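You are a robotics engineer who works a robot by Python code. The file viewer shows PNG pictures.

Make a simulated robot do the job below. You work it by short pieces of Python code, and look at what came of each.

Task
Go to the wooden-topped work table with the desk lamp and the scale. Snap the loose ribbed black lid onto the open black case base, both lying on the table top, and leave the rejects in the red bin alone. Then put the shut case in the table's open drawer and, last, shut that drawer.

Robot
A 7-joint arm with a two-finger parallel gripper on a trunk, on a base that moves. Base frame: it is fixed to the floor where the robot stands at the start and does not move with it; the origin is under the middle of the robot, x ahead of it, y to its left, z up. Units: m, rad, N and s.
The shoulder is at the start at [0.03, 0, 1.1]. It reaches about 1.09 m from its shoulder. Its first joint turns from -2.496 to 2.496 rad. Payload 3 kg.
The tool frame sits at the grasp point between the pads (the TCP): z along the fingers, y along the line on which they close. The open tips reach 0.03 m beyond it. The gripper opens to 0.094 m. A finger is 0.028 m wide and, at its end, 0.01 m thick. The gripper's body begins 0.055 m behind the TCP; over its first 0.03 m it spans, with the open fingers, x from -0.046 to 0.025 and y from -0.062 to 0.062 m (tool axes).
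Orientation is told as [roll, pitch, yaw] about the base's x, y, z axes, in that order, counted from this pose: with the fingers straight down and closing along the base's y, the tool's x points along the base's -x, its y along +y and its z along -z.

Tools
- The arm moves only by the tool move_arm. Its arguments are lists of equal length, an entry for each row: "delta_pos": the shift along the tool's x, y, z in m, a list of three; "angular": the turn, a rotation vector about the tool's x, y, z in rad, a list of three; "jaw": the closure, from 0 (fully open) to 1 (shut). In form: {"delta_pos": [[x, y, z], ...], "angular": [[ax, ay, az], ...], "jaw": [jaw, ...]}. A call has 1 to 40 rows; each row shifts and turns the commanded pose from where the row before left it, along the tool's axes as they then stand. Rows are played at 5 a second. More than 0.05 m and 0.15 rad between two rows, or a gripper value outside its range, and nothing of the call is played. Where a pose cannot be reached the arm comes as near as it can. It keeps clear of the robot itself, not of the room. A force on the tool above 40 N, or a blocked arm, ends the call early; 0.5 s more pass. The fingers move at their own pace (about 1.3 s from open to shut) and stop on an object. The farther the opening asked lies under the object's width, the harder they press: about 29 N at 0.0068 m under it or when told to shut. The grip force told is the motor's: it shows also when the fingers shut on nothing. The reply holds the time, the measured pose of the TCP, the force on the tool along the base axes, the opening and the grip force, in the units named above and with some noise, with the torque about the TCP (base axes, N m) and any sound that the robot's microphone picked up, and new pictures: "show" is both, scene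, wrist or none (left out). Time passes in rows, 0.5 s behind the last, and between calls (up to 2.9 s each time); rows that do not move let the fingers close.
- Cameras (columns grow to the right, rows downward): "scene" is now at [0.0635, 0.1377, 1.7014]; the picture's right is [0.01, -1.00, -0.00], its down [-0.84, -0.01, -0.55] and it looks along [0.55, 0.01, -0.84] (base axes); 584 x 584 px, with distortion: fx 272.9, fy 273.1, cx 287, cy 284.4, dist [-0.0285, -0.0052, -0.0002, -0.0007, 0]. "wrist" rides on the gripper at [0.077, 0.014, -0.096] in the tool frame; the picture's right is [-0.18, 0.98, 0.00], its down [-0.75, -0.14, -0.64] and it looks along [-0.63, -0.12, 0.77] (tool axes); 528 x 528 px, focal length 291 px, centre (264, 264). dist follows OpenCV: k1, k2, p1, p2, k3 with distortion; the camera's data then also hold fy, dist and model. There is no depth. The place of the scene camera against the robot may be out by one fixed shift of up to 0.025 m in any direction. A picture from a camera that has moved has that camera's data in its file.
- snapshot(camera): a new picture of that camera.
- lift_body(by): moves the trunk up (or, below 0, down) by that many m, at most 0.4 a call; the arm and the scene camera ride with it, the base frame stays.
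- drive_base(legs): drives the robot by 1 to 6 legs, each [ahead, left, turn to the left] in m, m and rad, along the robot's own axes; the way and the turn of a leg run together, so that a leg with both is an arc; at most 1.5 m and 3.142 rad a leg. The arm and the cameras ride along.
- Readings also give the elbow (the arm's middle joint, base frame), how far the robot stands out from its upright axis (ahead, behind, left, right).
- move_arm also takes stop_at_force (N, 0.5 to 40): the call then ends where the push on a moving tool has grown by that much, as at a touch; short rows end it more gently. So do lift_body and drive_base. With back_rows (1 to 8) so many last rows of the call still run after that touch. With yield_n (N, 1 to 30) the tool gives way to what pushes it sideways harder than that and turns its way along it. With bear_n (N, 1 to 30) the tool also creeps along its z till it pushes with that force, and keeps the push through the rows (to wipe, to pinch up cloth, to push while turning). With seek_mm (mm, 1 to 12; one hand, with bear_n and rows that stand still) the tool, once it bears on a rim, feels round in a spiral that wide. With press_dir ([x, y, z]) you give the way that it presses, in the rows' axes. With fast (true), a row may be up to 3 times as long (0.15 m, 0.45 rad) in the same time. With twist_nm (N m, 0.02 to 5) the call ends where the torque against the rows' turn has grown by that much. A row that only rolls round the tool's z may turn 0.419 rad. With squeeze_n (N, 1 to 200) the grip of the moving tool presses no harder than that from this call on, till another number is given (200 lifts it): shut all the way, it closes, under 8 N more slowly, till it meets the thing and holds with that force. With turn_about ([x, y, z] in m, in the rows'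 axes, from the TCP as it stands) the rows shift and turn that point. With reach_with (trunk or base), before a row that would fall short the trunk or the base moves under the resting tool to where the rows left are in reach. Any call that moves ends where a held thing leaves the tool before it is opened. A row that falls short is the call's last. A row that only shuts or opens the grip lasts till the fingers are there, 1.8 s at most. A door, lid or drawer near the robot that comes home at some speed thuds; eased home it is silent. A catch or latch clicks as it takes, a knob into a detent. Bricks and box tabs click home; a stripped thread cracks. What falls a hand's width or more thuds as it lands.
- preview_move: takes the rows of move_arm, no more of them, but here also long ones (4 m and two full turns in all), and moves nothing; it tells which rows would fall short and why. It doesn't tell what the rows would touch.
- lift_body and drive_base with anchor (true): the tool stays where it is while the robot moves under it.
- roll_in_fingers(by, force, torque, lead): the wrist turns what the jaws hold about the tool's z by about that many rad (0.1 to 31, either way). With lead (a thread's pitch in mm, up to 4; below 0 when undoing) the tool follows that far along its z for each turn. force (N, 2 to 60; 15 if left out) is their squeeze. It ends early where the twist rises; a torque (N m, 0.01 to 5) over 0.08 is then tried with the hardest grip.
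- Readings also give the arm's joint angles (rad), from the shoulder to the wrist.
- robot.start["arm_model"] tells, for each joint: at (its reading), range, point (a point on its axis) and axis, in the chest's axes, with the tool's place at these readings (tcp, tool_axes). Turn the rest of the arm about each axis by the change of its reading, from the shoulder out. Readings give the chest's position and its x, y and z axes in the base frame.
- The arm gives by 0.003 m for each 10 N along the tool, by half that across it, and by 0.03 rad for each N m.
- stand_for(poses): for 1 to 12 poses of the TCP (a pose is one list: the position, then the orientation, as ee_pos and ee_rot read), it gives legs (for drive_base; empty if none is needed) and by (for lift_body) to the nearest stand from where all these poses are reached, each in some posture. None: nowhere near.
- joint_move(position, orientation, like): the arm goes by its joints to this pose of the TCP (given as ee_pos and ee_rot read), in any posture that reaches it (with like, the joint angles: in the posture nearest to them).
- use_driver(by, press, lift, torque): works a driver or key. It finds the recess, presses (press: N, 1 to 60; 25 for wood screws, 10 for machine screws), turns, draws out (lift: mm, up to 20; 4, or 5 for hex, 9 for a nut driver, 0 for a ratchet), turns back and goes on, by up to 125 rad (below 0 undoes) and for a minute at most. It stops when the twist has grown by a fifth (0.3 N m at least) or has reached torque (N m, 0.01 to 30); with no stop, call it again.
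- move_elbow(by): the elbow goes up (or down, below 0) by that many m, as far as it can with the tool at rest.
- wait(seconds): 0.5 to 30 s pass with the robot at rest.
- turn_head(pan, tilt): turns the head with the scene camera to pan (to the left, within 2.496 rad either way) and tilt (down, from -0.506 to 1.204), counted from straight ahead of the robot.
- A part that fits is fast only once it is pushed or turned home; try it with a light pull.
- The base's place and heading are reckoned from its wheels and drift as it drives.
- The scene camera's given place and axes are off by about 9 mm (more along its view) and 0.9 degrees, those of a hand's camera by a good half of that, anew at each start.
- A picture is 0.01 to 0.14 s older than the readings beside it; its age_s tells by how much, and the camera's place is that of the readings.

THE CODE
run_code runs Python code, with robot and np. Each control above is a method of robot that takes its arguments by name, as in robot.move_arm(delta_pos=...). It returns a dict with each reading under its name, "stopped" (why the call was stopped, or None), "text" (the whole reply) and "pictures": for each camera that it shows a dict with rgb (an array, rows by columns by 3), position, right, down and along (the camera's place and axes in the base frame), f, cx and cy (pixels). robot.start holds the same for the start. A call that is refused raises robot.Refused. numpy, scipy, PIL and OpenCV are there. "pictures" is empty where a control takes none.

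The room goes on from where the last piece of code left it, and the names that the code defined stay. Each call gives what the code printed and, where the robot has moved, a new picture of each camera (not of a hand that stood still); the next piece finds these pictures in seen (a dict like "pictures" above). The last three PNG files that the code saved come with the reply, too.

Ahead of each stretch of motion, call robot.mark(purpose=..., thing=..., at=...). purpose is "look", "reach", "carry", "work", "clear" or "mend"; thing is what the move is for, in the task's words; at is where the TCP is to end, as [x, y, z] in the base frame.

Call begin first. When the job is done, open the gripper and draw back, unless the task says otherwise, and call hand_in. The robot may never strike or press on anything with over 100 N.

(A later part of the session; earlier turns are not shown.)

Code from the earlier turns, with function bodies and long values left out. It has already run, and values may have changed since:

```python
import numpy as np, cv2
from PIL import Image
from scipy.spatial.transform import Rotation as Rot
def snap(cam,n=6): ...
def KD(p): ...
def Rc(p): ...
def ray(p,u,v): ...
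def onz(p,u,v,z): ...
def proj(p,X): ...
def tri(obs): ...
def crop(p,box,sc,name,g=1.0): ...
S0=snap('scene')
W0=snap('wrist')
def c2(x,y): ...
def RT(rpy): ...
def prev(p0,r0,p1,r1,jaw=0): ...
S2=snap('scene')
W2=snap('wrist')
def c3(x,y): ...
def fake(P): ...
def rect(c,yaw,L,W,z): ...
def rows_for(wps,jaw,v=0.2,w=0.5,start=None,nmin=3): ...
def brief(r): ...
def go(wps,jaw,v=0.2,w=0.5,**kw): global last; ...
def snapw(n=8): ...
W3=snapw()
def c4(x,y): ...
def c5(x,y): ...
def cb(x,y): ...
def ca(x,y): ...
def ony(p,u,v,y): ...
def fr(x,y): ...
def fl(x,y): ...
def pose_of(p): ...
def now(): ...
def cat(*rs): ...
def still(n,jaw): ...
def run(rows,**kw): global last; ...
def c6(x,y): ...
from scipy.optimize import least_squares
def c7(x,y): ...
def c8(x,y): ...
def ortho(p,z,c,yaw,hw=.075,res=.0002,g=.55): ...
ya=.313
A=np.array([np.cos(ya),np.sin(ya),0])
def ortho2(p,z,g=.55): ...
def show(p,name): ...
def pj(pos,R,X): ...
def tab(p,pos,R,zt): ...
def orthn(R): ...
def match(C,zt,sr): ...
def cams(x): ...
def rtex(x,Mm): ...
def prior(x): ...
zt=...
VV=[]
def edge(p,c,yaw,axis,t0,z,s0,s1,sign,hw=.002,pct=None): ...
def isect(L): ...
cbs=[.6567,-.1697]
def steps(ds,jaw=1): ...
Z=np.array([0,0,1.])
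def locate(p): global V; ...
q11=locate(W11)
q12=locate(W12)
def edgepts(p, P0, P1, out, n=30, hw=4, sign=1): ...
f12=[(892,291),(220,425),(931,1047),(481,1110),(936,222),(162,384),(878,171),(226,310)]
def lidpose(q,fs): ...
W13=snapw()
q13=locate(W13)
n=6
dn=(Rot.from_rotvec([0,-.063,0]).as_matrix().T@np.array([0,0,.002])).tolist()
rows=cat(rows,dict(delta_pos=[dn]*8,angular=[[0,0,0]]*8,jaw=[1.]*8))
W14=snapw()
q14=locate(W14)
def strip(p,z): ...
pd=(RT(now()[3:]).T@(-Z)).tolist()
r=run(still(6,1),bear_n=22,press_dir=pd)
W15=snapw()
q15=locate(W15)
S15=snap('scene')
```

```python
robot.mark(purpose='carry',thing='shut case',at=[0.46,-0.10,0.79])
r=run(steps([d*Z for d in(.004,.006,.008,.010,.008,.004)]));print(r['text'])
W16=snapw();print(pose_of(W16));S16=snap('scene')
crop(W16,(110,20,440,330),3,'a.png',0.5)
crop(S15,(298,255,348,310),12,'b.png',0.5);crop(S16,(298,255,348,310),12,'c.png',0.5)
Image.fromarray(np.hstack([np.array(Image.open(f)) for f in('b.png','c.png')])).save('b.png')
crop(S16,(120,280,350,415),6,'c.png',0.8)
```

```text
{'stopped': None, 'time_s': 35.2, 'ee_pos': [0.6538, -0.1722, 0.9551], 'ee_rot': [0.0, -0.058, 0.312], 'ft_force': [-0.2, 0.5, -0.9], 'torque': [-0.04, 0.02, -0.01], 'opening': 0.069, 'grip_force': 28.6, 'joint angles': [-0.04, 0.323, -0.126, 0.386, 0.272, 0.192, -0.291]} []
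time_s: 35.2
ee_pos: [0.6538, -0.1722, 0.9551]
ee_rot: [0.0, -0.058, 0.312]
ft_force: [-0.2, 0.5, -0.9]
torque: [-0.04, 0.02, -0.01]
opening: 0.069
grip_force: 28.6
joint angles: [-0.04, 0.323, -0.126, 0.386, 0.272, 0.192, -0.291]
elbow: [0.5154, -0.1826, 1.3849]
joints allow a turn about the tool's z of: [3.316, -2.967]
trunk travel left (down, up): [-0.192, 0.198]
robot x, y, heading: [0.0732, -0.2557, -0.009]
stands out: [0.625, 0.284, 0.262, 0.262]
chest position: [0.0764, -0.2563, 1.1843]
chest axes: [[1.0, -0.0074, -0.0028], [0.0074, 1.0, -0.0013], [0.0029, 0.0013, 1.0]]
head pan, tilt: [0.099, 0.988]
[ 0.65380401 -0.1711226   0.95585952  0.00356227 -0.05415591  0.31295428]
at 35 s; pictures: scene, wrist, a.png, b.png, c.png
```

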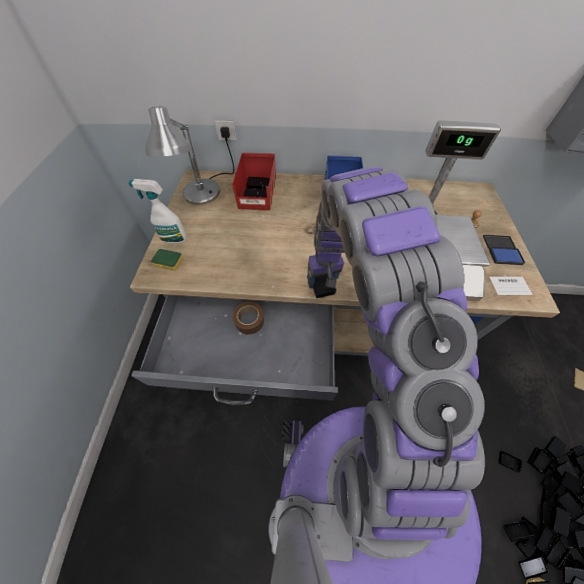

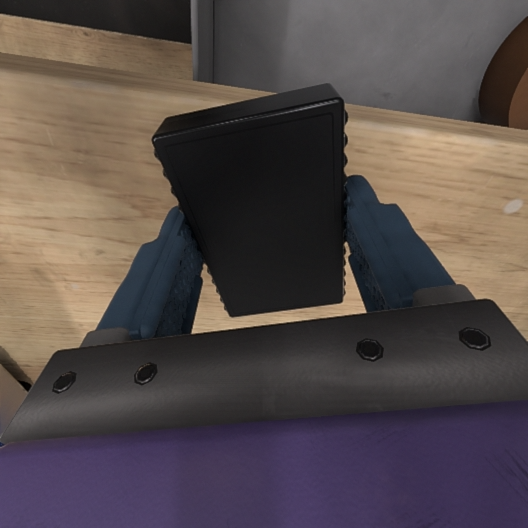

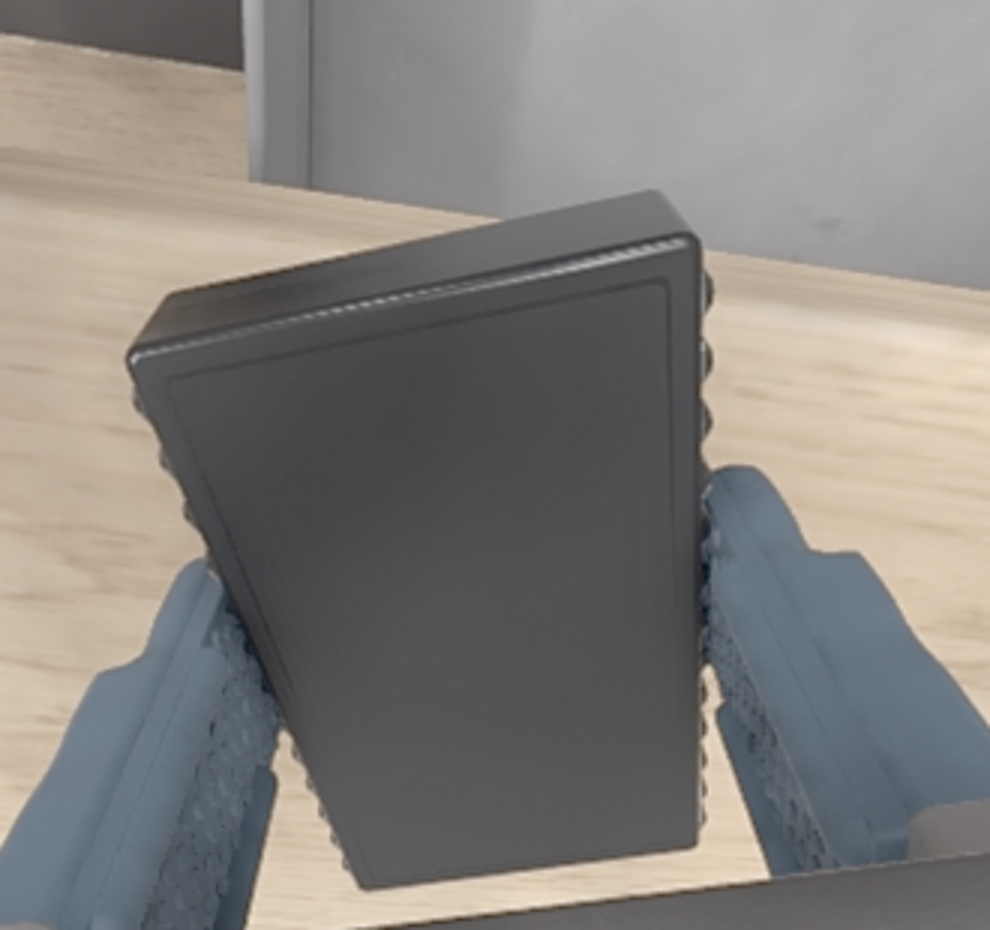

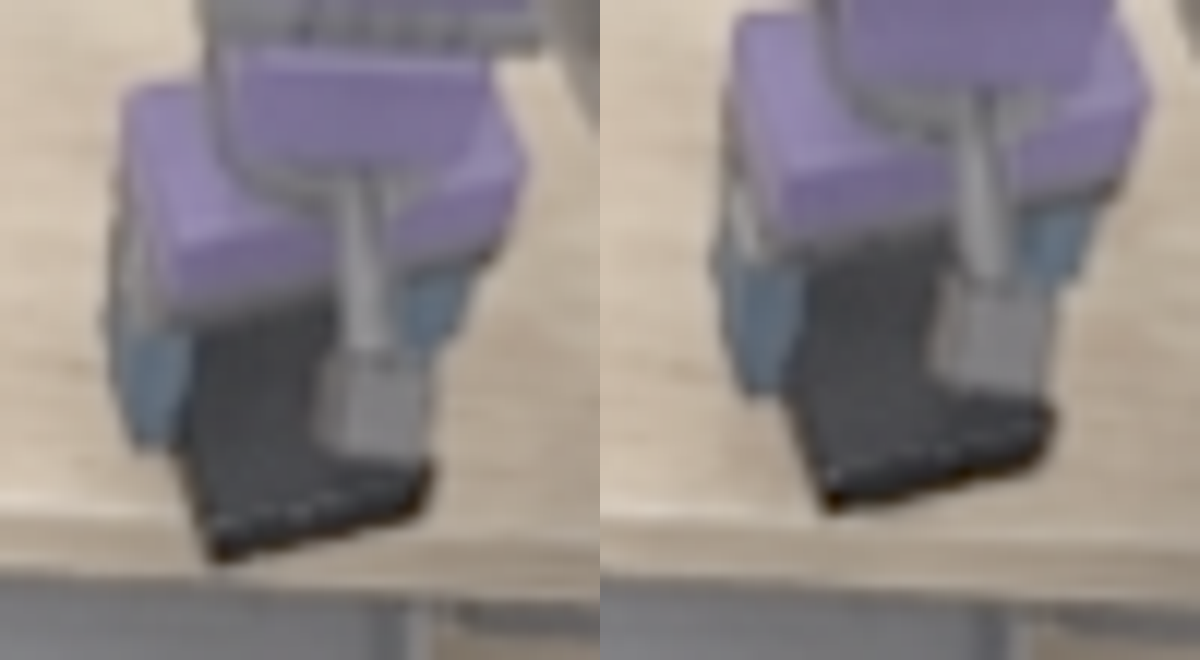

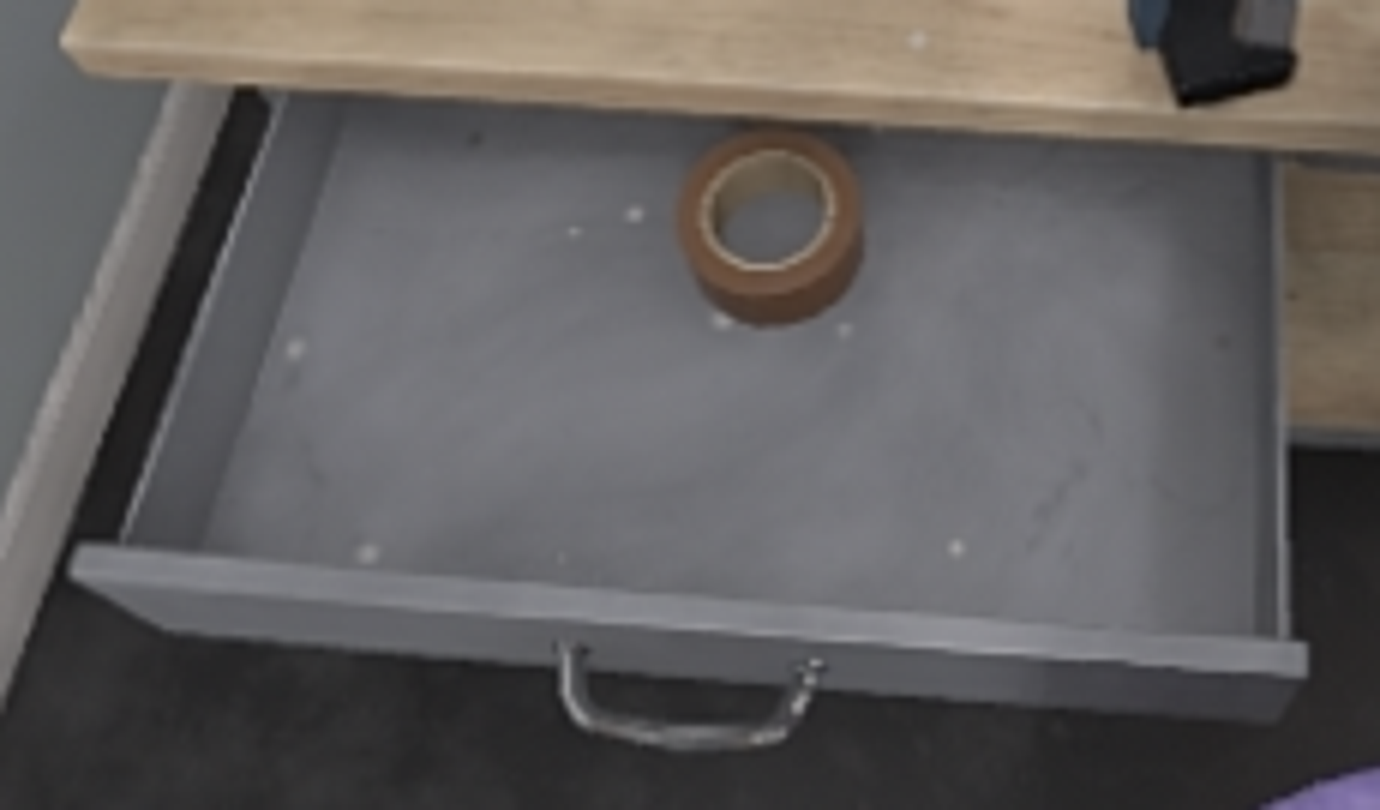

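```python
print(tri([(W16,110+828/3-.5,20+225/3-.5),(S0,370+48/8-.5,270+360/8-.5)]),tri([(W16,110+828/3-.5,20+225/3-.5),(S16,120+1222/6-.5,280+341/6-.5)]))
print('wall',onz(W16,196,40,.84),onz(W3,263,20,.84),'tape',onz(W16,478,100,.74))
robot.mark(purpose='carry',thing='shut case into the open drawer',at=[0.478,-0.095,0.782])
r=run(rows_for([[.57,-.135,.962,0,-.058,.19],[.492,-.101,.91,0,-.058,.06],[.478,-.095,.812,0,-.058,.03]],1,v=0.13,start=now()))
W17=snapw();print(pose_of(W17));S17=snap('scene')
```

```text
(array([ 0.5469526 , -0.14130651,  0.87109813]), [np.float64(0.0602630144381449), np.float64(0.06026301443814476)]) (array([ 0.53643521, -0.16383841,  0.91519434]), [np.float64(0.06431659501894697), np.float64(0.0643165950189468)])
wall [ 0.59557416 -0.21643858  0.84      ] [ 0.59773615 -0.22874219  0.84      ] tape [0.61973321 0.03278028 0.74      ]
{'stopped': None, 'time_s': 38.5, 'ee_pos': [0.4788, -0.0948, 0.8097], 'ee_rot': [-0.008, -0.06, 0.032], 'ft_force': [0.2, 0.8, 0.5], 'torque': [-0.01, -0.02, 0.0], 'opening': 0.069, 'grip_force': 29.3, 'joint angles': [-0.461, 0.386, 0.056, 0.52, 0.429, -0.056, -0.108]} []
[ 0.47942594 -0.09465147  0.80963017 -0.00534135 -0.05956639  0.03455094]
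at 39 s; pictures: scene, wrist
```

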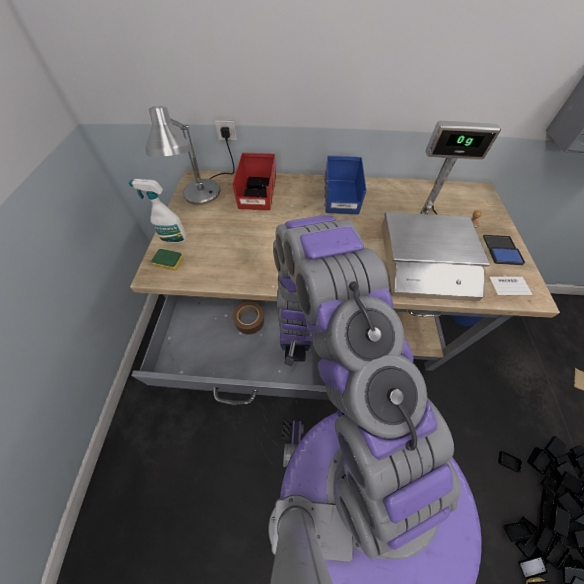

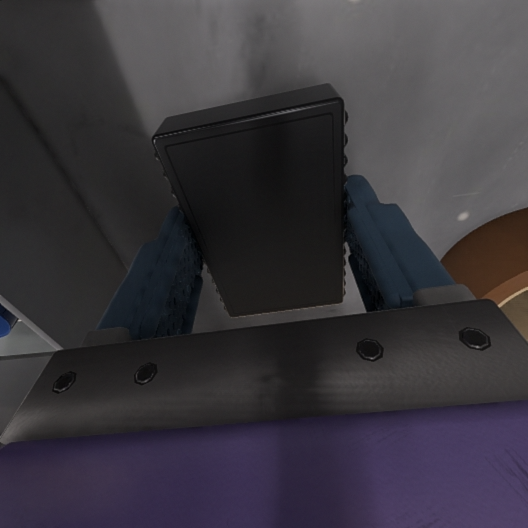

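```python
print(tri([(W17,463,216),(W0,499,237)]))
P=now();Q=P.copy();Q[2]=.755;Q[3]+=.004
r=run(rows_for([Q],1,v=0.03,start=P),stop_at_force=4);print(r['text'])
W18=snapw();print(pose_of(W18))
```

```text
(array([ 0.52456092, -0.04027907,  0.82592471]), [np.float64(0.061460319140274285), np.float64(0.06146031914027416)])
{'stopped': "stopped in row 10: the force on the tool changed by as much as was asked; the commanded pose now lies on the row's line, as far along as the tool got", 'time_s': 41.1, 'ee_pos': [0.4814, -0.0958, 0.7715], 'ee_rot': [0.001, -0.067, 0.031], 'ft_force': [0.0, -0.6, 1.0], 'torque': [-0.01, 0.0, -0.02], 'opening': 0.069, 'grip_force': 28.7, 'joint angles': [-0.494, 0.422, 0.11, 0.501, 0.372, -0.073, -0.124]} []
time_s: 41.1
ee_pos: [0.4814, -0.0958, 0.7715]
ee_rot: [0.001, -0.067, 0.031]
ft_force: [0.0, -0.6, 1.0]
torque: [-0.01, 0.0, -0.02]
opening: 0.069
grip_force: 28.7
joint angles: [-0.494, 0.422, 0.11, 0.501, 0.372, -0.073, -0.124]
elbow: [0.4896, -0.1055, 1.23]
joints allow a turn about the tool's z of: [4.538, -5.236]
trunk travel left (down, up): [-0.192, 0.198]
robot x, y, heading: [0.0731, -0.2556, -0.009]
stands out: [0.488, 0.284, 0.262, 0.262]
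chest position: [0.0764, -0.2568, 1.1855]
chest axes: [[1.0, -0.0074, -0.0023], [0.0074, 1.0, -0.0018], [0.0023, 0.0018, 1.0]]
head pan, tilt: [0.099, 0.988]
stopped in row 10: the force on the tool changed by as much as was asked; the commanded pose now lies on the row's line, as far along as the tool got
[ 0.48124923 -0.09517659  0.77043748  0.00125567 -0.06561059  0.03362859]
at 41 s; pictures: scene, wrist
```

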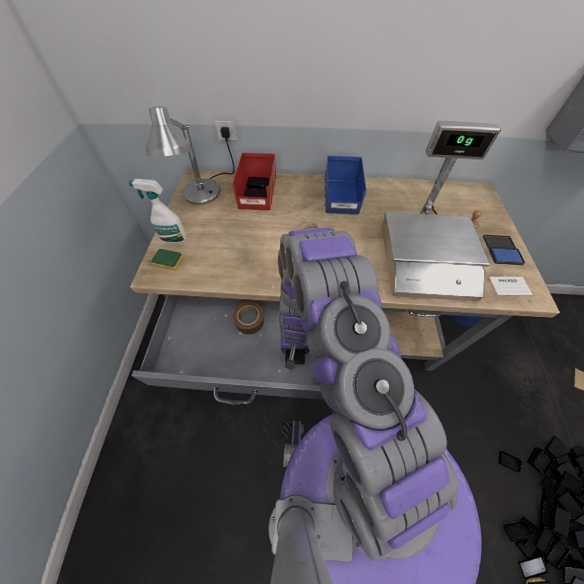

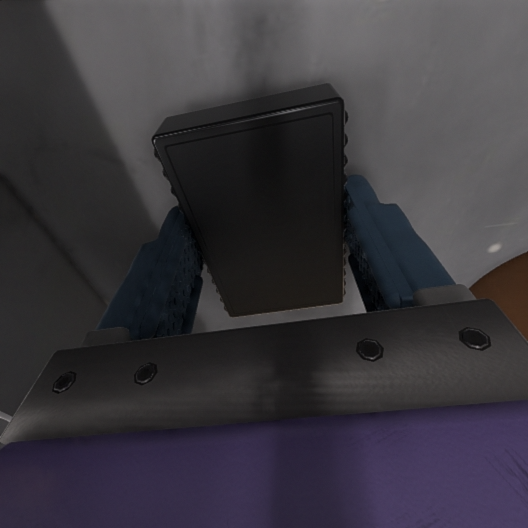

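```python
print('floor spot',tri([(W17,463,216),(W18,494,247.5)]))
fs=onz(W18,494,247.5,.727)
kn=[(S2,onz(VV[0],67.5,137.5,zt),(370+78/6-.5,200+551/6-.5)),(S2,onz(VV[0],350.5,239.5,zt),c3(283,258)),(S16,onz(VV[4],500,193,zt),(120+918/6-.5,280+40/6-.5)),(S16,fs,(120+845/6-.5,280+330/6-.5)),
 (S16,onz(W17,353,-1,.727),(120+956/6-.5,280+548/6-.5)),(S2,onz(W2,599/3-.5,130+531/3-.5,zt),(370+760/6-.5,200+564/6-.5)),(S2,np.array([.4191-.014,-.6353+.055,1.0757]),(370+775/6-.5,200+860/6-.5))]
def adj(p,y):
    q=dict(p);q['position']=p['position']+y[:3];q['right'],q['down'],q['along']=(Rot.from_rotvec(y[3:]).as_matrix()@Rc(p)).T;return q
so=least_squares(lambda y:np.r_[np.concatenate([proj(adj(p,y),X)[0]-u for p,X,u in kn])/.7,y[:3]/.015,y[3:]/.012],np.zeros(6),x_scale=1e-3);ysc=so.x;print(ysc.round(4),so.fun.round(1))
Sa=adj(S16,ysc);S0a=adj(S0,ysc);S2a=adj(S2,ysc)
def c9(x,y): return 120+x/6-.5,280+y/6-.5
print('front top R',tri([(Sa,*c9(1308,678)),(W0,402,50)]),'bot',tri([(Sa,*c9(1275,722)),(W0,370.5,43.5)]))
for z in(.84,):print('top L,R',onz(Sa,*c9(70,578),z),onz(Sa,*c9(1308,678),z))
print('handle',tri([(Sa,*c9(690,740)),(S0a,170+408/3-.5,80+904/3-.5)]))
for z in(.775,.785,.795):print(z,'posts',onz(Sa,*c9(572,650),z).round(3),onz(Sa,*c9(812,666),z).round(3),'bar',onz(Sa,*c9(690,740),z).round(3),'shut bar',onz(S2a,370+320/6-.5,200+690/6-.5,z).round(3),onz(W2,985/3-.5,130+293/3-.5,z).round(3),'shut post',onz(W0,232,289,z).round(3))
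print('shut front bottom',onz(W2,700/3,130+341/3,.725),onz(W0,300,260.5,.725))
print('table edge',onz(W2,800/3,130+418/3,.88),onz(W2,800/3,130+372/3,.85),onz(VV[4],500,121,.876),onz(VV[0],10,76,.876))
P=now()
def pvw(wps):
    W=[list(P)]+wps;dp=[];an=[]
    for a,b in zip(W[:-1],W[1:]):
        Ra,Rb=RT(a[3:]),RT(b[3:]);dp.append((Ra.T@(np.array(b[:3])-a[:3])).tolist());an.append(Rot.from_matrix(Ra.T@Rb).as_rotvec().tolist())
    return robot.preview_move(delta_pos=dp,angular=an,jaw=[1]*len(dp))['text']
up=[.475,-.095,.93,0,-.06,.03]
for yy in(.08,.04):
  for pt in(0,-.25,-.5):
    print(yy,pt,pvw([up,[.25,yy,.92,0,pt,0],[.24,yy,.80,0,pt,0],[.40,yy,.80,0,-.5,0],[.58,yy,.80,0,-.7,0]]))
```

```text
floor spot (array([0.53819039, 0.04334872, 0.72263434]), [np.float64(0.0001828463081513088), np.float64(0.00018284630815150775)])
[ 0.0028  0.0121 -0.0177  0.0044  0.0022 -0.0221] [ 0.9  0.4  0.7 -0.   0.1  0.6 -1.1  0.  -0.2 -0.6  0.6 -0.  -0.8 -0.2
  0.2  0.8 -1.2  0.4  0.2 -1.8]
front top R (array([ 0.32087923, -0.22841478,  0.83928306]), [np.float64(0.001149249014555292), np.float64(0.0011492490145552682)]) bot (array([ 0.32105678, -0.22788546,  0.72443846]), [np.float64(0.0009637205886386111), np.float64(0.0009637205886386028)])
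top L,R [0.32432061 0.40017476 0.84      ] [ 0.32188793 -0.22816151  0.84      ]
handle (array([0.2897793 , 0.09009438, 0.73804839]), [np.float64(0.0015351151473947816), np.float64(0.001535115147394723)])
0.775 posts [0.323 0.153 0.775] [0.324 0.024 0.775] bar [0.283 0.082 0.775] shut bar [ 0.633 -0.568  0.775] [ 0.632 -0.564  0.775] shut post [ 0.676 -0.504  0.775]
0.785 posts [0.321 0.15  0.785] [0.322 0.023 0.785] bar [0.281 0.08  0.785] shut bar [ 0.627 -0.563  0.785] [ 0.626 -0.565  0.785] shut post [ 0.667 -0.501  0.785]
0.795 posts [0.319 0.148 0.795] [0.32  0.021 0.795] bar [0.28  0.078 0.795] shut bar [ 0.622 -0.558  0.795] [ 0.619 -0.566  0.795] shut post [ 0.657 -0.497  0.795]
shut front bottom [ 0.66915096 -0.74562399  0.725     ] [ 0.66815895 -0.35800678  0.725     ]
table edge [ 0.61727823 -0.66911082  0.88      ] [ 0.6123782  -0.66789821  0.85      ] [ 0.60969443 -0.03181755  0.876     ] [ 0.61304911 -0.41530845  0.876     ]
0.08 0 every row is in reach
0.08 -0.25 every row is in reach
0.08 -0.5 would fall short: row 2, 3, 4 (row 2: joint 4 at its end (1 is at the shoulder); short by 0.144 m and 0.209 rad; another posture of the arm reaches the last pose; with reach_with the robot looks for a place from which the rows are in reach)
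0.04 0 every row is in reach
0.04 -0.25 would fall short: row 2 (row 2: joint 4 at its end (1 is at the shoulder); short by 0.12 m and 0.087 rad; another posture of the arm reaches the last pose; with reach_with the robot looks for a place from which the rows are in reach)
0.04 -0.5 would fall short: row 2, 3 (row 2: joint 4 at its end (1 is at the shoulder); short by 0.165 m and 0.279 rad; another posture of the arm reaches the last pose; with reach_with the robot looks for a place from which the rows are in reach)
at 41 s; pictures: scene, wrist
```

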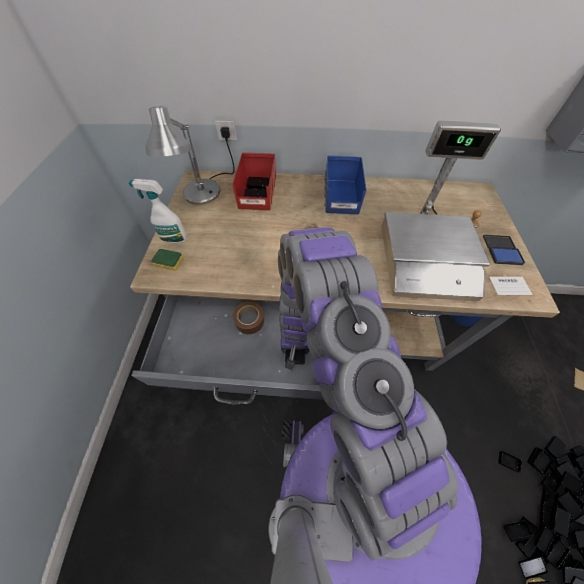

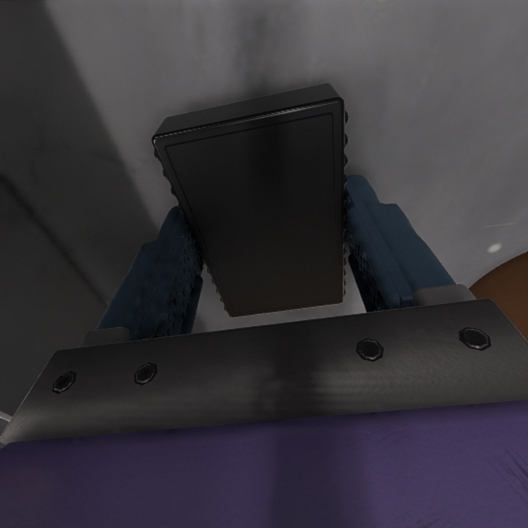

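```python
def pushpose(xb,phi,zb=.782,yb=.085,gap=0):
    n=np.array([np.cos(phi),0,np.sin(phi)]);tz=np.array([np.sin(phi),0,-np.cos(phi)])
    return list(np.array([xb-gap,yb,zb])-n*(.014+.005)-tz*.016)+[0,-phi,0]
print(pvw([up,[.26,.085,.91,0,-.15,0],pushpose(.282,.22,gap=.02),pushpose(.36,.42),pushpose(.45,.66),pushpose(.55,.9),pushpose(.64,.9)]))
robot.mark(purpose='clear',thing='shut case',at=[0.465,-0.088,0.905])
P=now()
r=run(cat(still(1,0.0),rows_for([[.479,-.095,.83,0,-.065,.03],[.462,-.086,.905,0,-.065,.03]],0,v=0.13,start=P)))
W19=snapw();print(pose_of(W19));crop(W19,(130,40,410,300),4,'a.png',0.55)
```

```text
every row is in reach
{'stopped': None, 'time_s': 43.6, 'ee_pos': [0.4622, -0.0834, 0.9057], 'ee_rot': [0.002, -0.06, 0.023], 'ft_force': [0.4, -0.1, 0.1], 'torque': [0.0, 0.03, 0.0], 'opening': 0.0938, 'grip_force': 0.0, 'joint angles': [-0.471, 0.284, 0.0, 0.569, 0.487, -0.017, -0.044]} []
[ 4.60713969e-01 -8.49010406e-02  9.04782852e-01  8.74644122e-04
 -5.88501572e-02  2.31649278e-02]
at 44 s; pictures: scene, wrist, a.png
```

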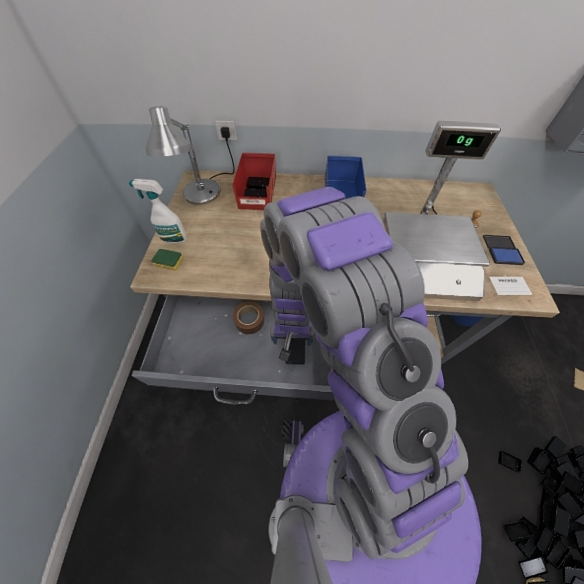

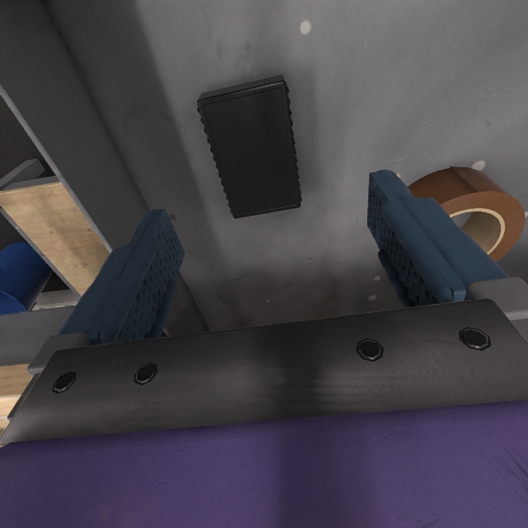

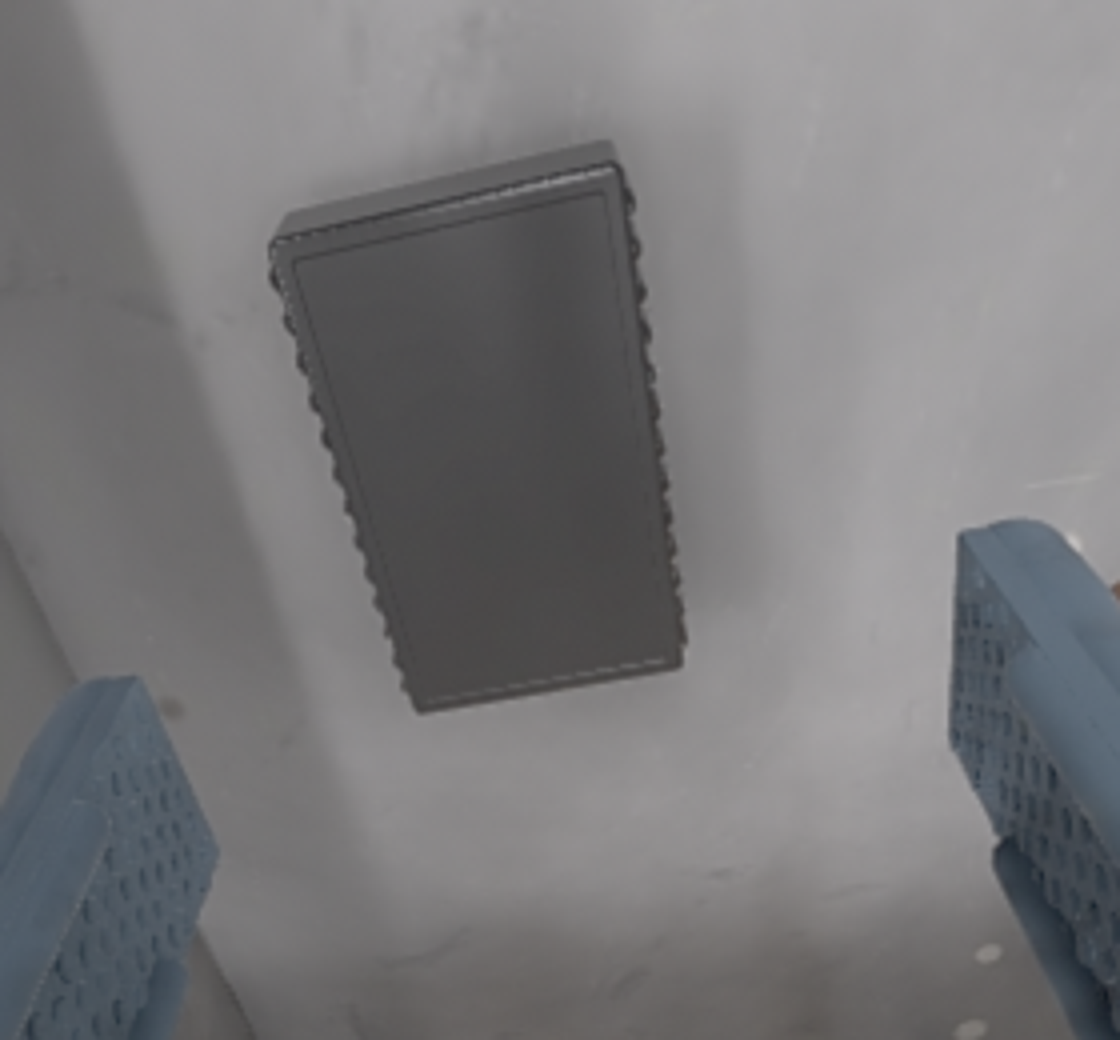

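```python
G=pushpose(.282,.2,gap=.018)
robot.mark(purpose='reach',thing='drawer handle',at=[float(v) for v in G[:3]])
r=run(rows_for([[.35,.035,.912,0,-.09,.01],[.258,.085,.885,0,-.14,0],G],0.8,v=0.16,start=now()))
if r:
    print(r['text']);W20=snapw();print(pose_of(W20));S20=snap('scene');crop(W20,(0,60,528,400),3,'a.png',0.8)
```

```text
{'stopped': None, 'time_s': 47.4, 'ee_pos': [0.2421, 0.0831, 0.7933], 'ee_rot': [-0.003, -0.199, 0.0], 'ft_force': [-0.3, -0.2, 0.5], 'torque': [0.02, -0.02, 0.01], 'opening': 0.0183, 'grip_force': 0.1, 'joint angles': [-1.377, 0.398, 0.134, 0.553, 0.668, -0.154, 0.485]} []
time_s: 47.4
ee_pos: [0.2421, 0.0831, 0.7933]
ee_rot: [-0.003, -0.199, 0.0]
ft_force: [-0.3, -0.2, 0.5]
torque: [0.02, -0.02, 0.01]
opening: 0.0183
grip_force: 0.1
joint angles: [-1.377, 0.398, 0.134, 0.553, 0.668, -0.154, 0.485]
elbow: [0.2292, 0.1228, 1.2477]
joints allow a turn about the tool's z of: [0.0, -5.934]
trunk travel left (down, up): [-0.192, 0.198]
robot x, y, heading: [0.0732, -0.2556, -0.009]
stands out: [0.284, 0.287, 0.458, 0.262]
chest position: [0.0737, -0.2527, 1.1842]
chest axes: [[1.0, -0.0074, -0.0008], [0.0074, 1.0, -0.0038], [0.0008, 0.0038, 1.0]]
head pan, tilt: [0.099, 0.988]
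[ 0.24295516  0.08119812  0.79368498 -0.00628617 -0.19879031  0.00213164]
at 47 s; pictures: scene, wrist, a.png
```

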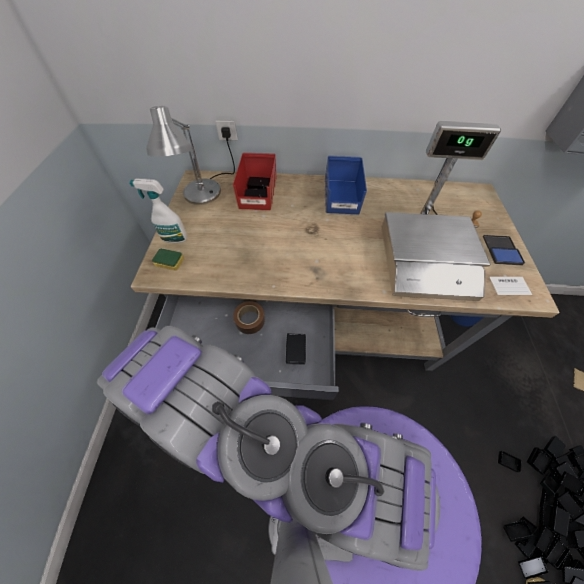

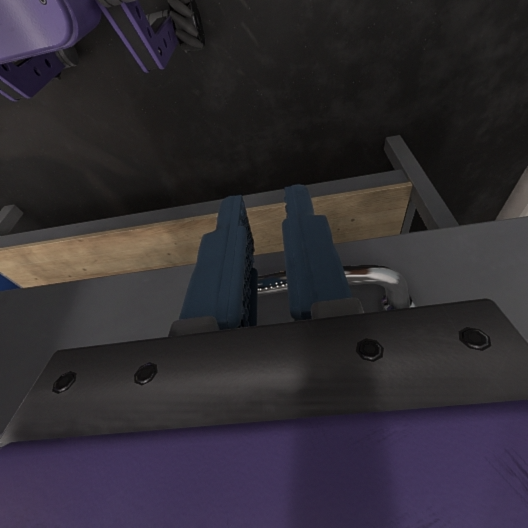

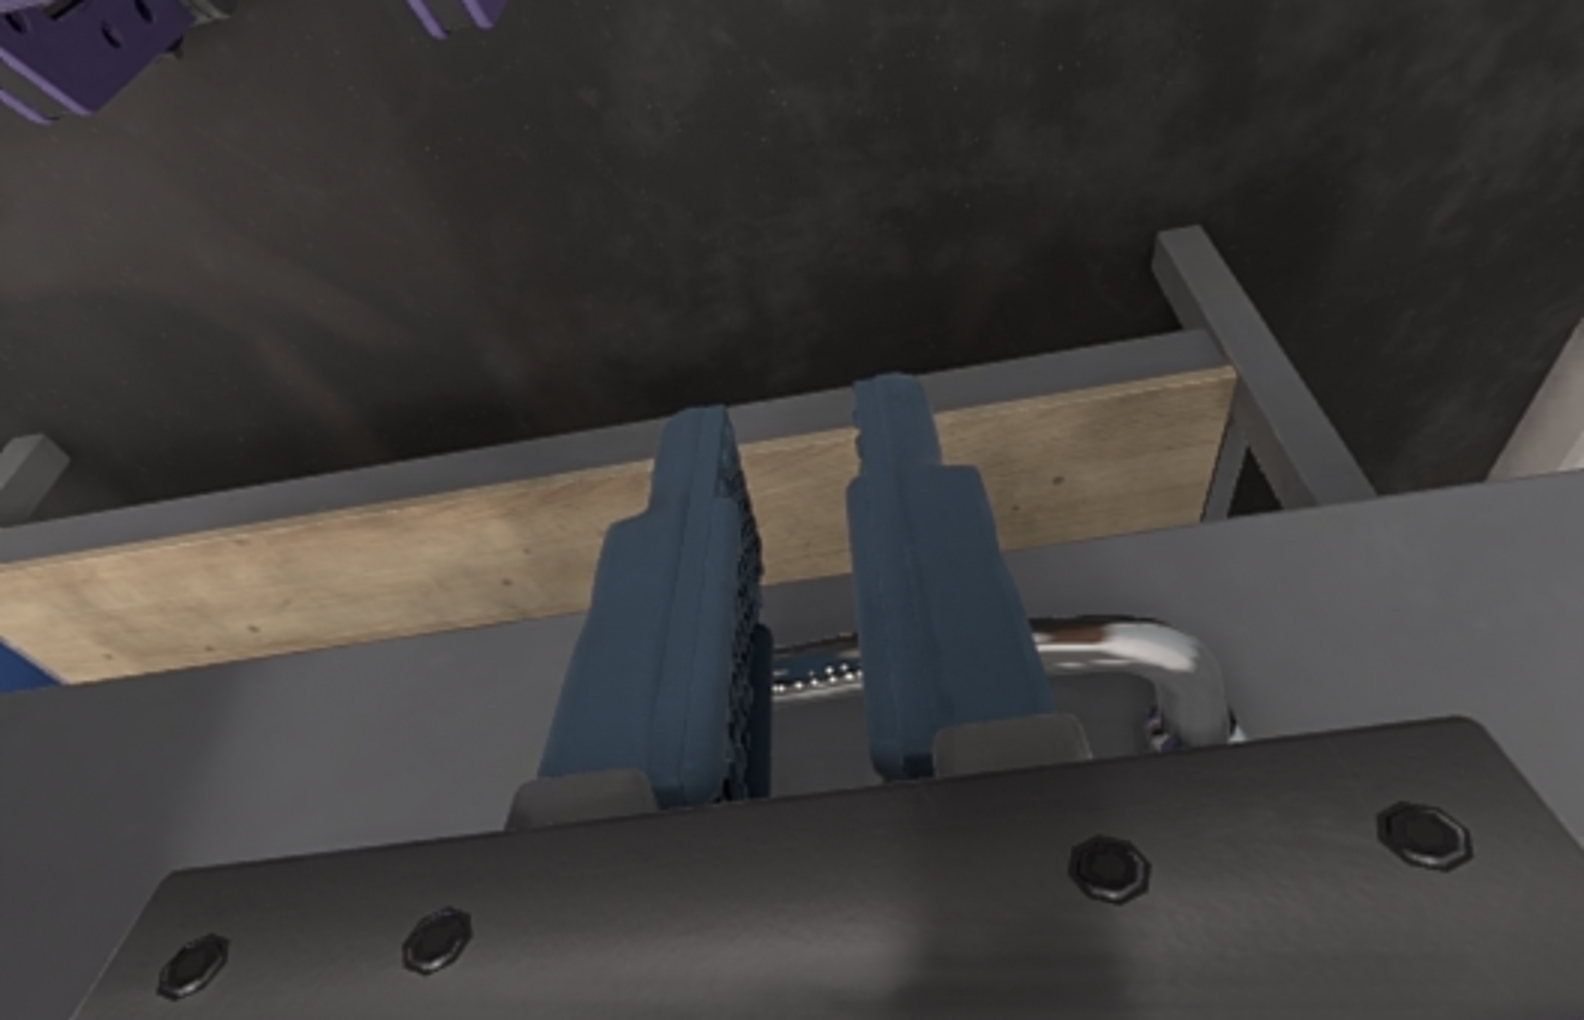

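```python
def onx(p,u,v,x_):
    o,d=ray(p,u,v);return o+d*(x_-o[0])/d[0]
hb=onx(W20,272,281.5,.282);print(hb,onx(W20,398,303,.320),onx(W20,270,252.5,.322),tri([(W20,272,281.5),(Sa,*c9(680,740))]))
zb=float(np.clip(hb[2],.775,.79))
E_=pushpose(.59,.9,zb)
robot.mark(purpose='work',thing='drawer',at=[float(v) for v in pushpose(.628,.9,zb)[:3]])
if abs(hb[2]-.782)<.008:
    r=run(rows_for([pushpose(.30,.27,zb),pushpose(.36,.42,zb),pushpose(.45,.66,zb),pushpose(.54,.88,zb),E_],0.8,v=0.07,start=now()))
    print(r['text']);W21=snapw();print(pose_of(W21));S21=snap('scene');crop(W21,(0,60,528,400),3,'a.png',0.8);crop(S21,(120,250,400,380),5,'b.png',0.8)
```

```text
[0.282      0.07848294 0.77744752] [0.32       0.15260543 0.77943707] [0.322      0.07309699 0.72073527] (array([0.28009623, 0.08257177, 0.78051996]), [np.float64(0.0039746922559675225), np.float64(0.003974692255967515)])
{'stopped': None, 'time_s': 53.8, 'ee_pos': [0.5653, 0.0874, 0.7711], 'ee_rot': [0.006, -0.892, 0.001], 'ft_force': [-4.0, -1.3, -9.1], 'torque': [-0.09, 0.2, 0.02], 'opening': 0.018, 'grip_force': 0.1, 'joint angles': [-0.988, 0.513, 0.04, 0.412, 0.862, -0.309, 0.054]} []
time_s: 53.8
ee_pos: [0.5653, 0.0874, 0.7711]
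ee_rot: [0.006, -0.892, 0.001]
ft_force: [-4.0, -1.3, -9.1]
torque: [-0.09, 0.2, 0.02]
opening: 0.018
grip_force: 0.1
joint angles: [-0.988, 0.513, 0.04, 0.412, 0.862, -0.309, 0.054]
elbow: [0.3592, 0.0897, 1.1484]
joints allow a turn about the tool's z of: [2.967, -2.967]
trunk travel left (down, up): [-0.192, 0.198]
robot x, y, heading: [0.0731, -0.2557, -0.009]
stands out: [0.522, 0.286, 0.431, 0.262]
chest position: [0.0748, -0.2525, 1.1839]
chest axes: [[1.0, -0.0074, -0.0024], [0.0074, 1.0, -0.0041], [0.0024, 0.0041, 1.0]]
head pan, tilt: [0.099, 0.988]
[ 0.56472926  0.0883782   0.77239834  0.00232971 -0.89331253  0.00287963]
at 54 s; pictures: scene, wrist, a.png, b.png
```

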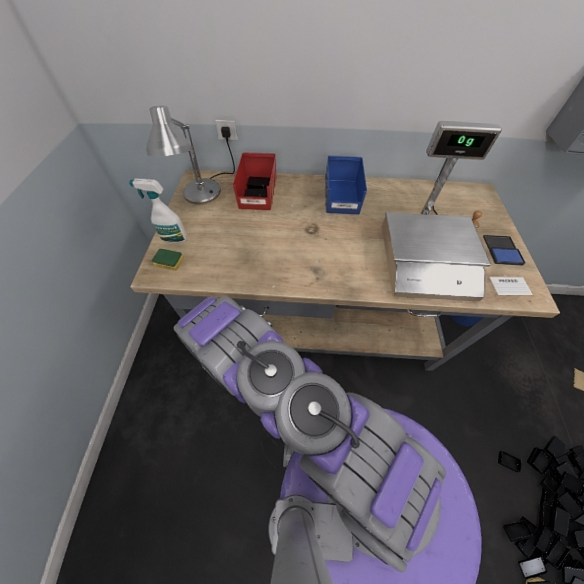

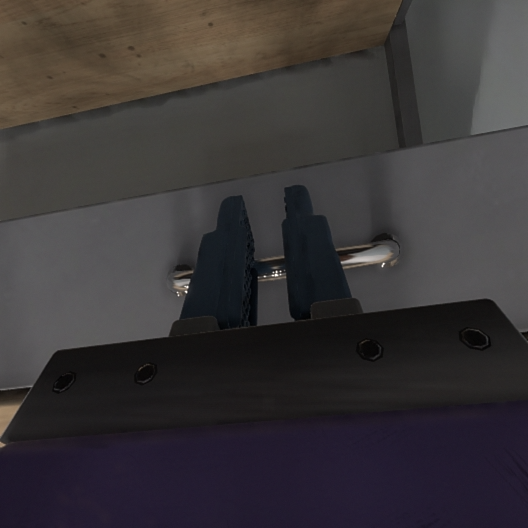

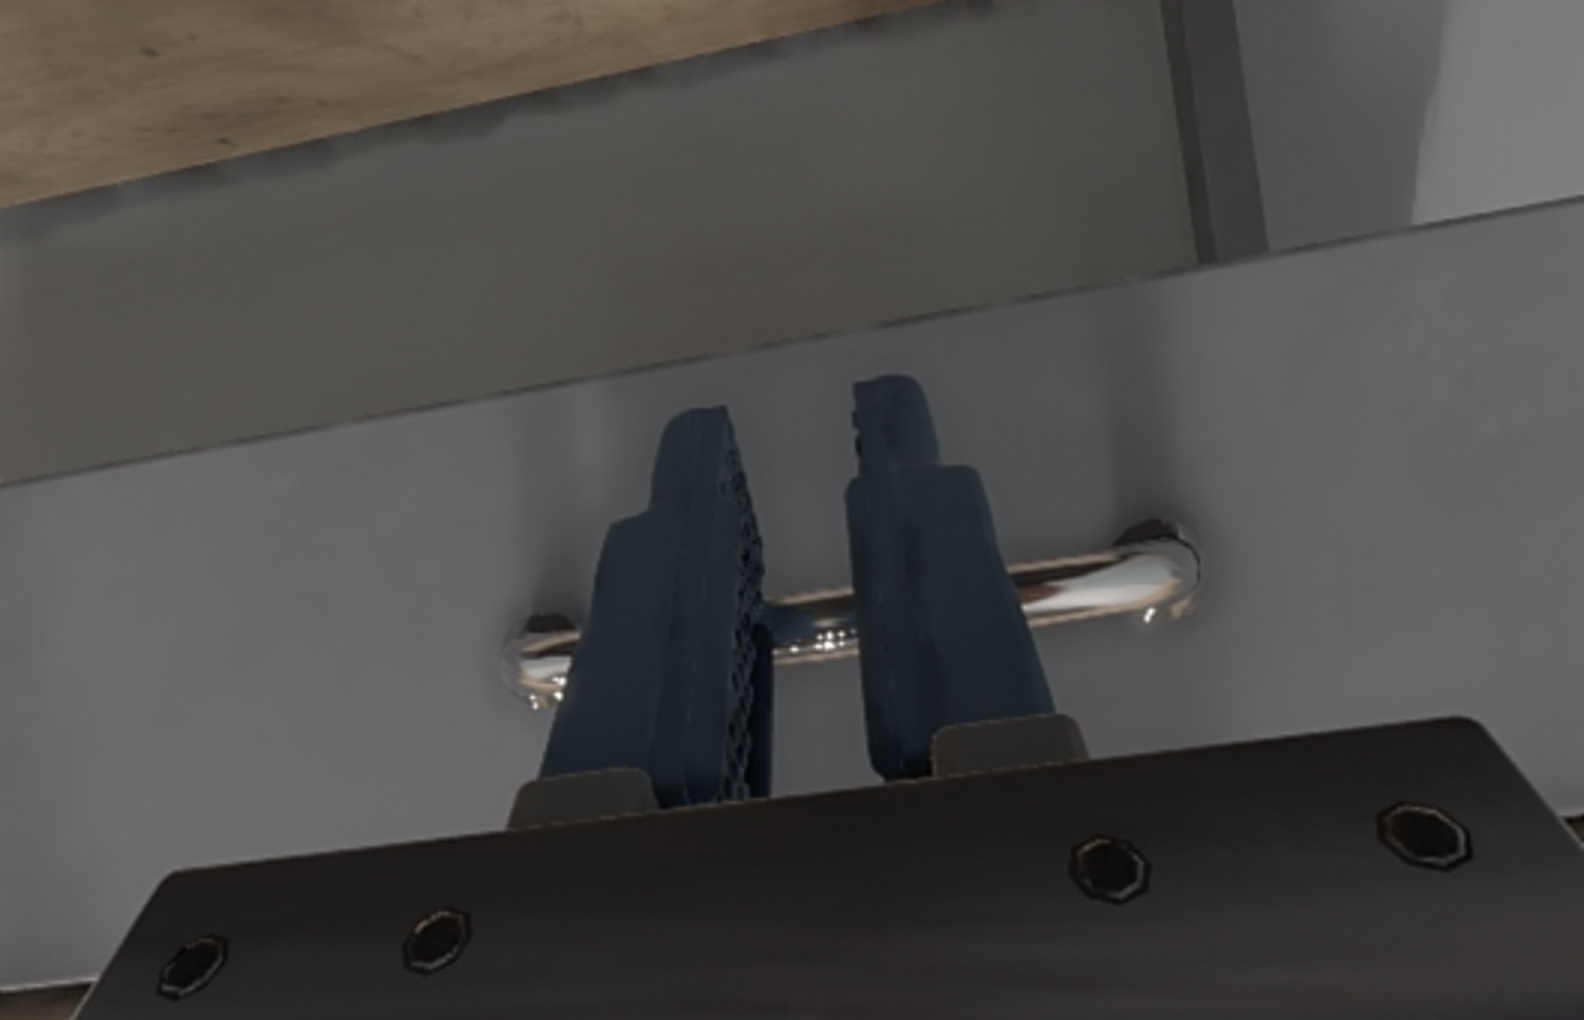

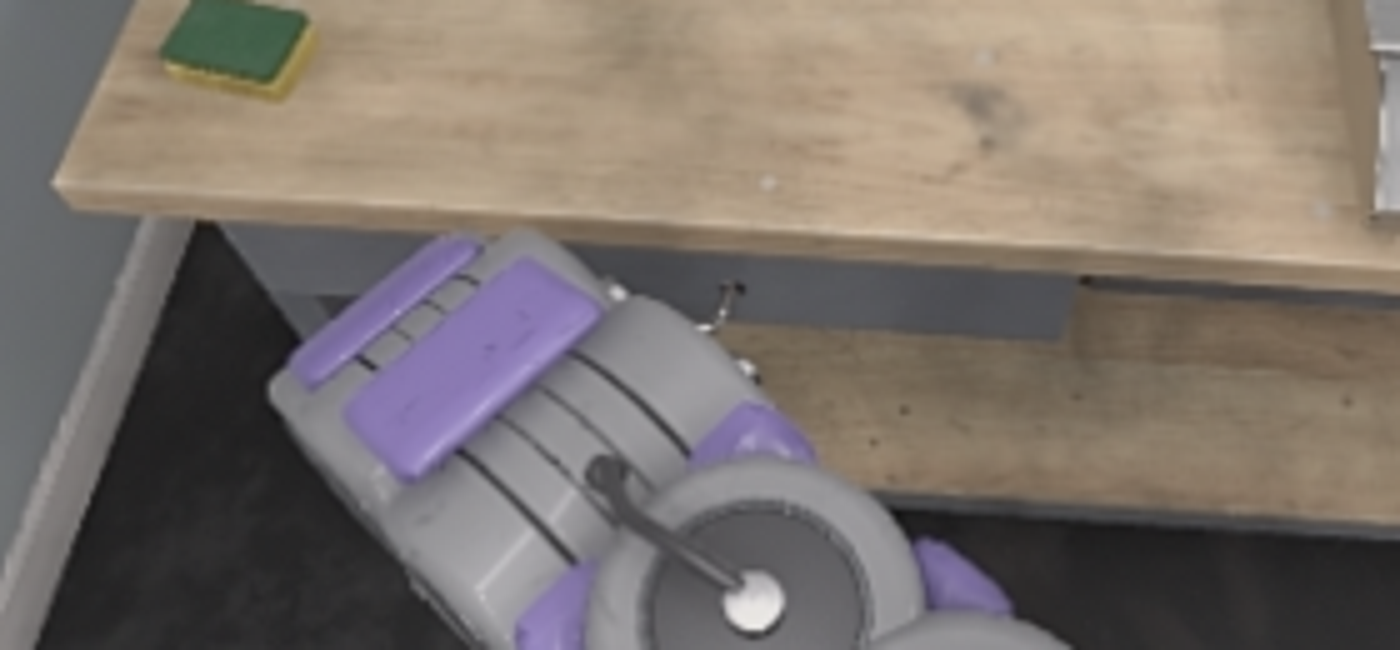

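```python
print('front bottom now',onz(adj(S21,ysc),120+1040/5-.5,250+339/5-.5,.724),'neighbour',onz(adj(S21,ysc),120+1120/5-.5,250+295/5-.5,.724))
X_=np.array([1.,0,0])
r=run(steps([.004*X_-.0001*Z]*13,jaw=.8),stop_at_force=10);print(r['text'])
W22=snapw();print(pose_of(W22));S22=snap('scene');crop(W22,(0,60,528,460),3,'a.png',0.7);crop(S22,(120,250,460,380),4,'b.png',0.8)
```

```text
front bottom now [ 0.62389656 -0.21332561  0.724     ] neighbour [ 0.66707153 -0.2772354   0.724     ]
{'stopped': "stopped in row 12: the force on the tool changed by as much as was asked; the commanded pose now lies on the row's line, as far along as the tool got", 'time_s': 56.6, 'ee_pos': [0.6056, 0.0872, 0.7741], 'ee_rot': [0.005, -0.903, -0.002], 'ft_force': [0.4, -0.6, -0.8], 'torque': [0.0, 0.0, -0.01], 'opening': 0.0181, 'grip_force': 0.0, 'joint angles': [-0.941, 0.52, 0.058, 0.384, 0.836, -0.291, -0.035]} []
time_s: 56.6
ee_pos: [0.6056, 0.0872, 0.7741]
ee_rot: [0.005, -0.903, -0.002]
ft_force: [0.4, -0.6, -0.8]
torque: [0.0, 0.0, -0.01]
opening: 0.0181
grip_force: 0.0
joint angles: [-0.941, 0.52, 0.058, 0.384, 0.836, -0.291, -0.035]
elbow: [0.386, 0.0761, 1.1471]
joints allow a turn about the tool's z of: [2.967, -2.967]
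trunk travel left (down, up): [-0.192, 0.198]
robot x, y, heading: [0.0732, -0.2557, -0.009]
stands out: [0.563, 0.286, 0.418, 0.262]
chest position: [0.0747, -0.253, 1.184]
chest axes: [[1.0, -0.0074, -0.0022], [0.0074, 1.0, -0.0036], [0.0022, 0.0036, 1.0]]
head pan, tilt: [0.099, 0.988]
heard: click
stopped in row 12: the force on the tool changed by as much as was asked; the commanded pose now lies on the row's line, as far along as the tool got
[ 0.60551763  0.0866046   0.77506118  0.00225069 -0.90275413  0.00234361]
at 57 s; pictures: scene, wrist, a.png, b.png
```

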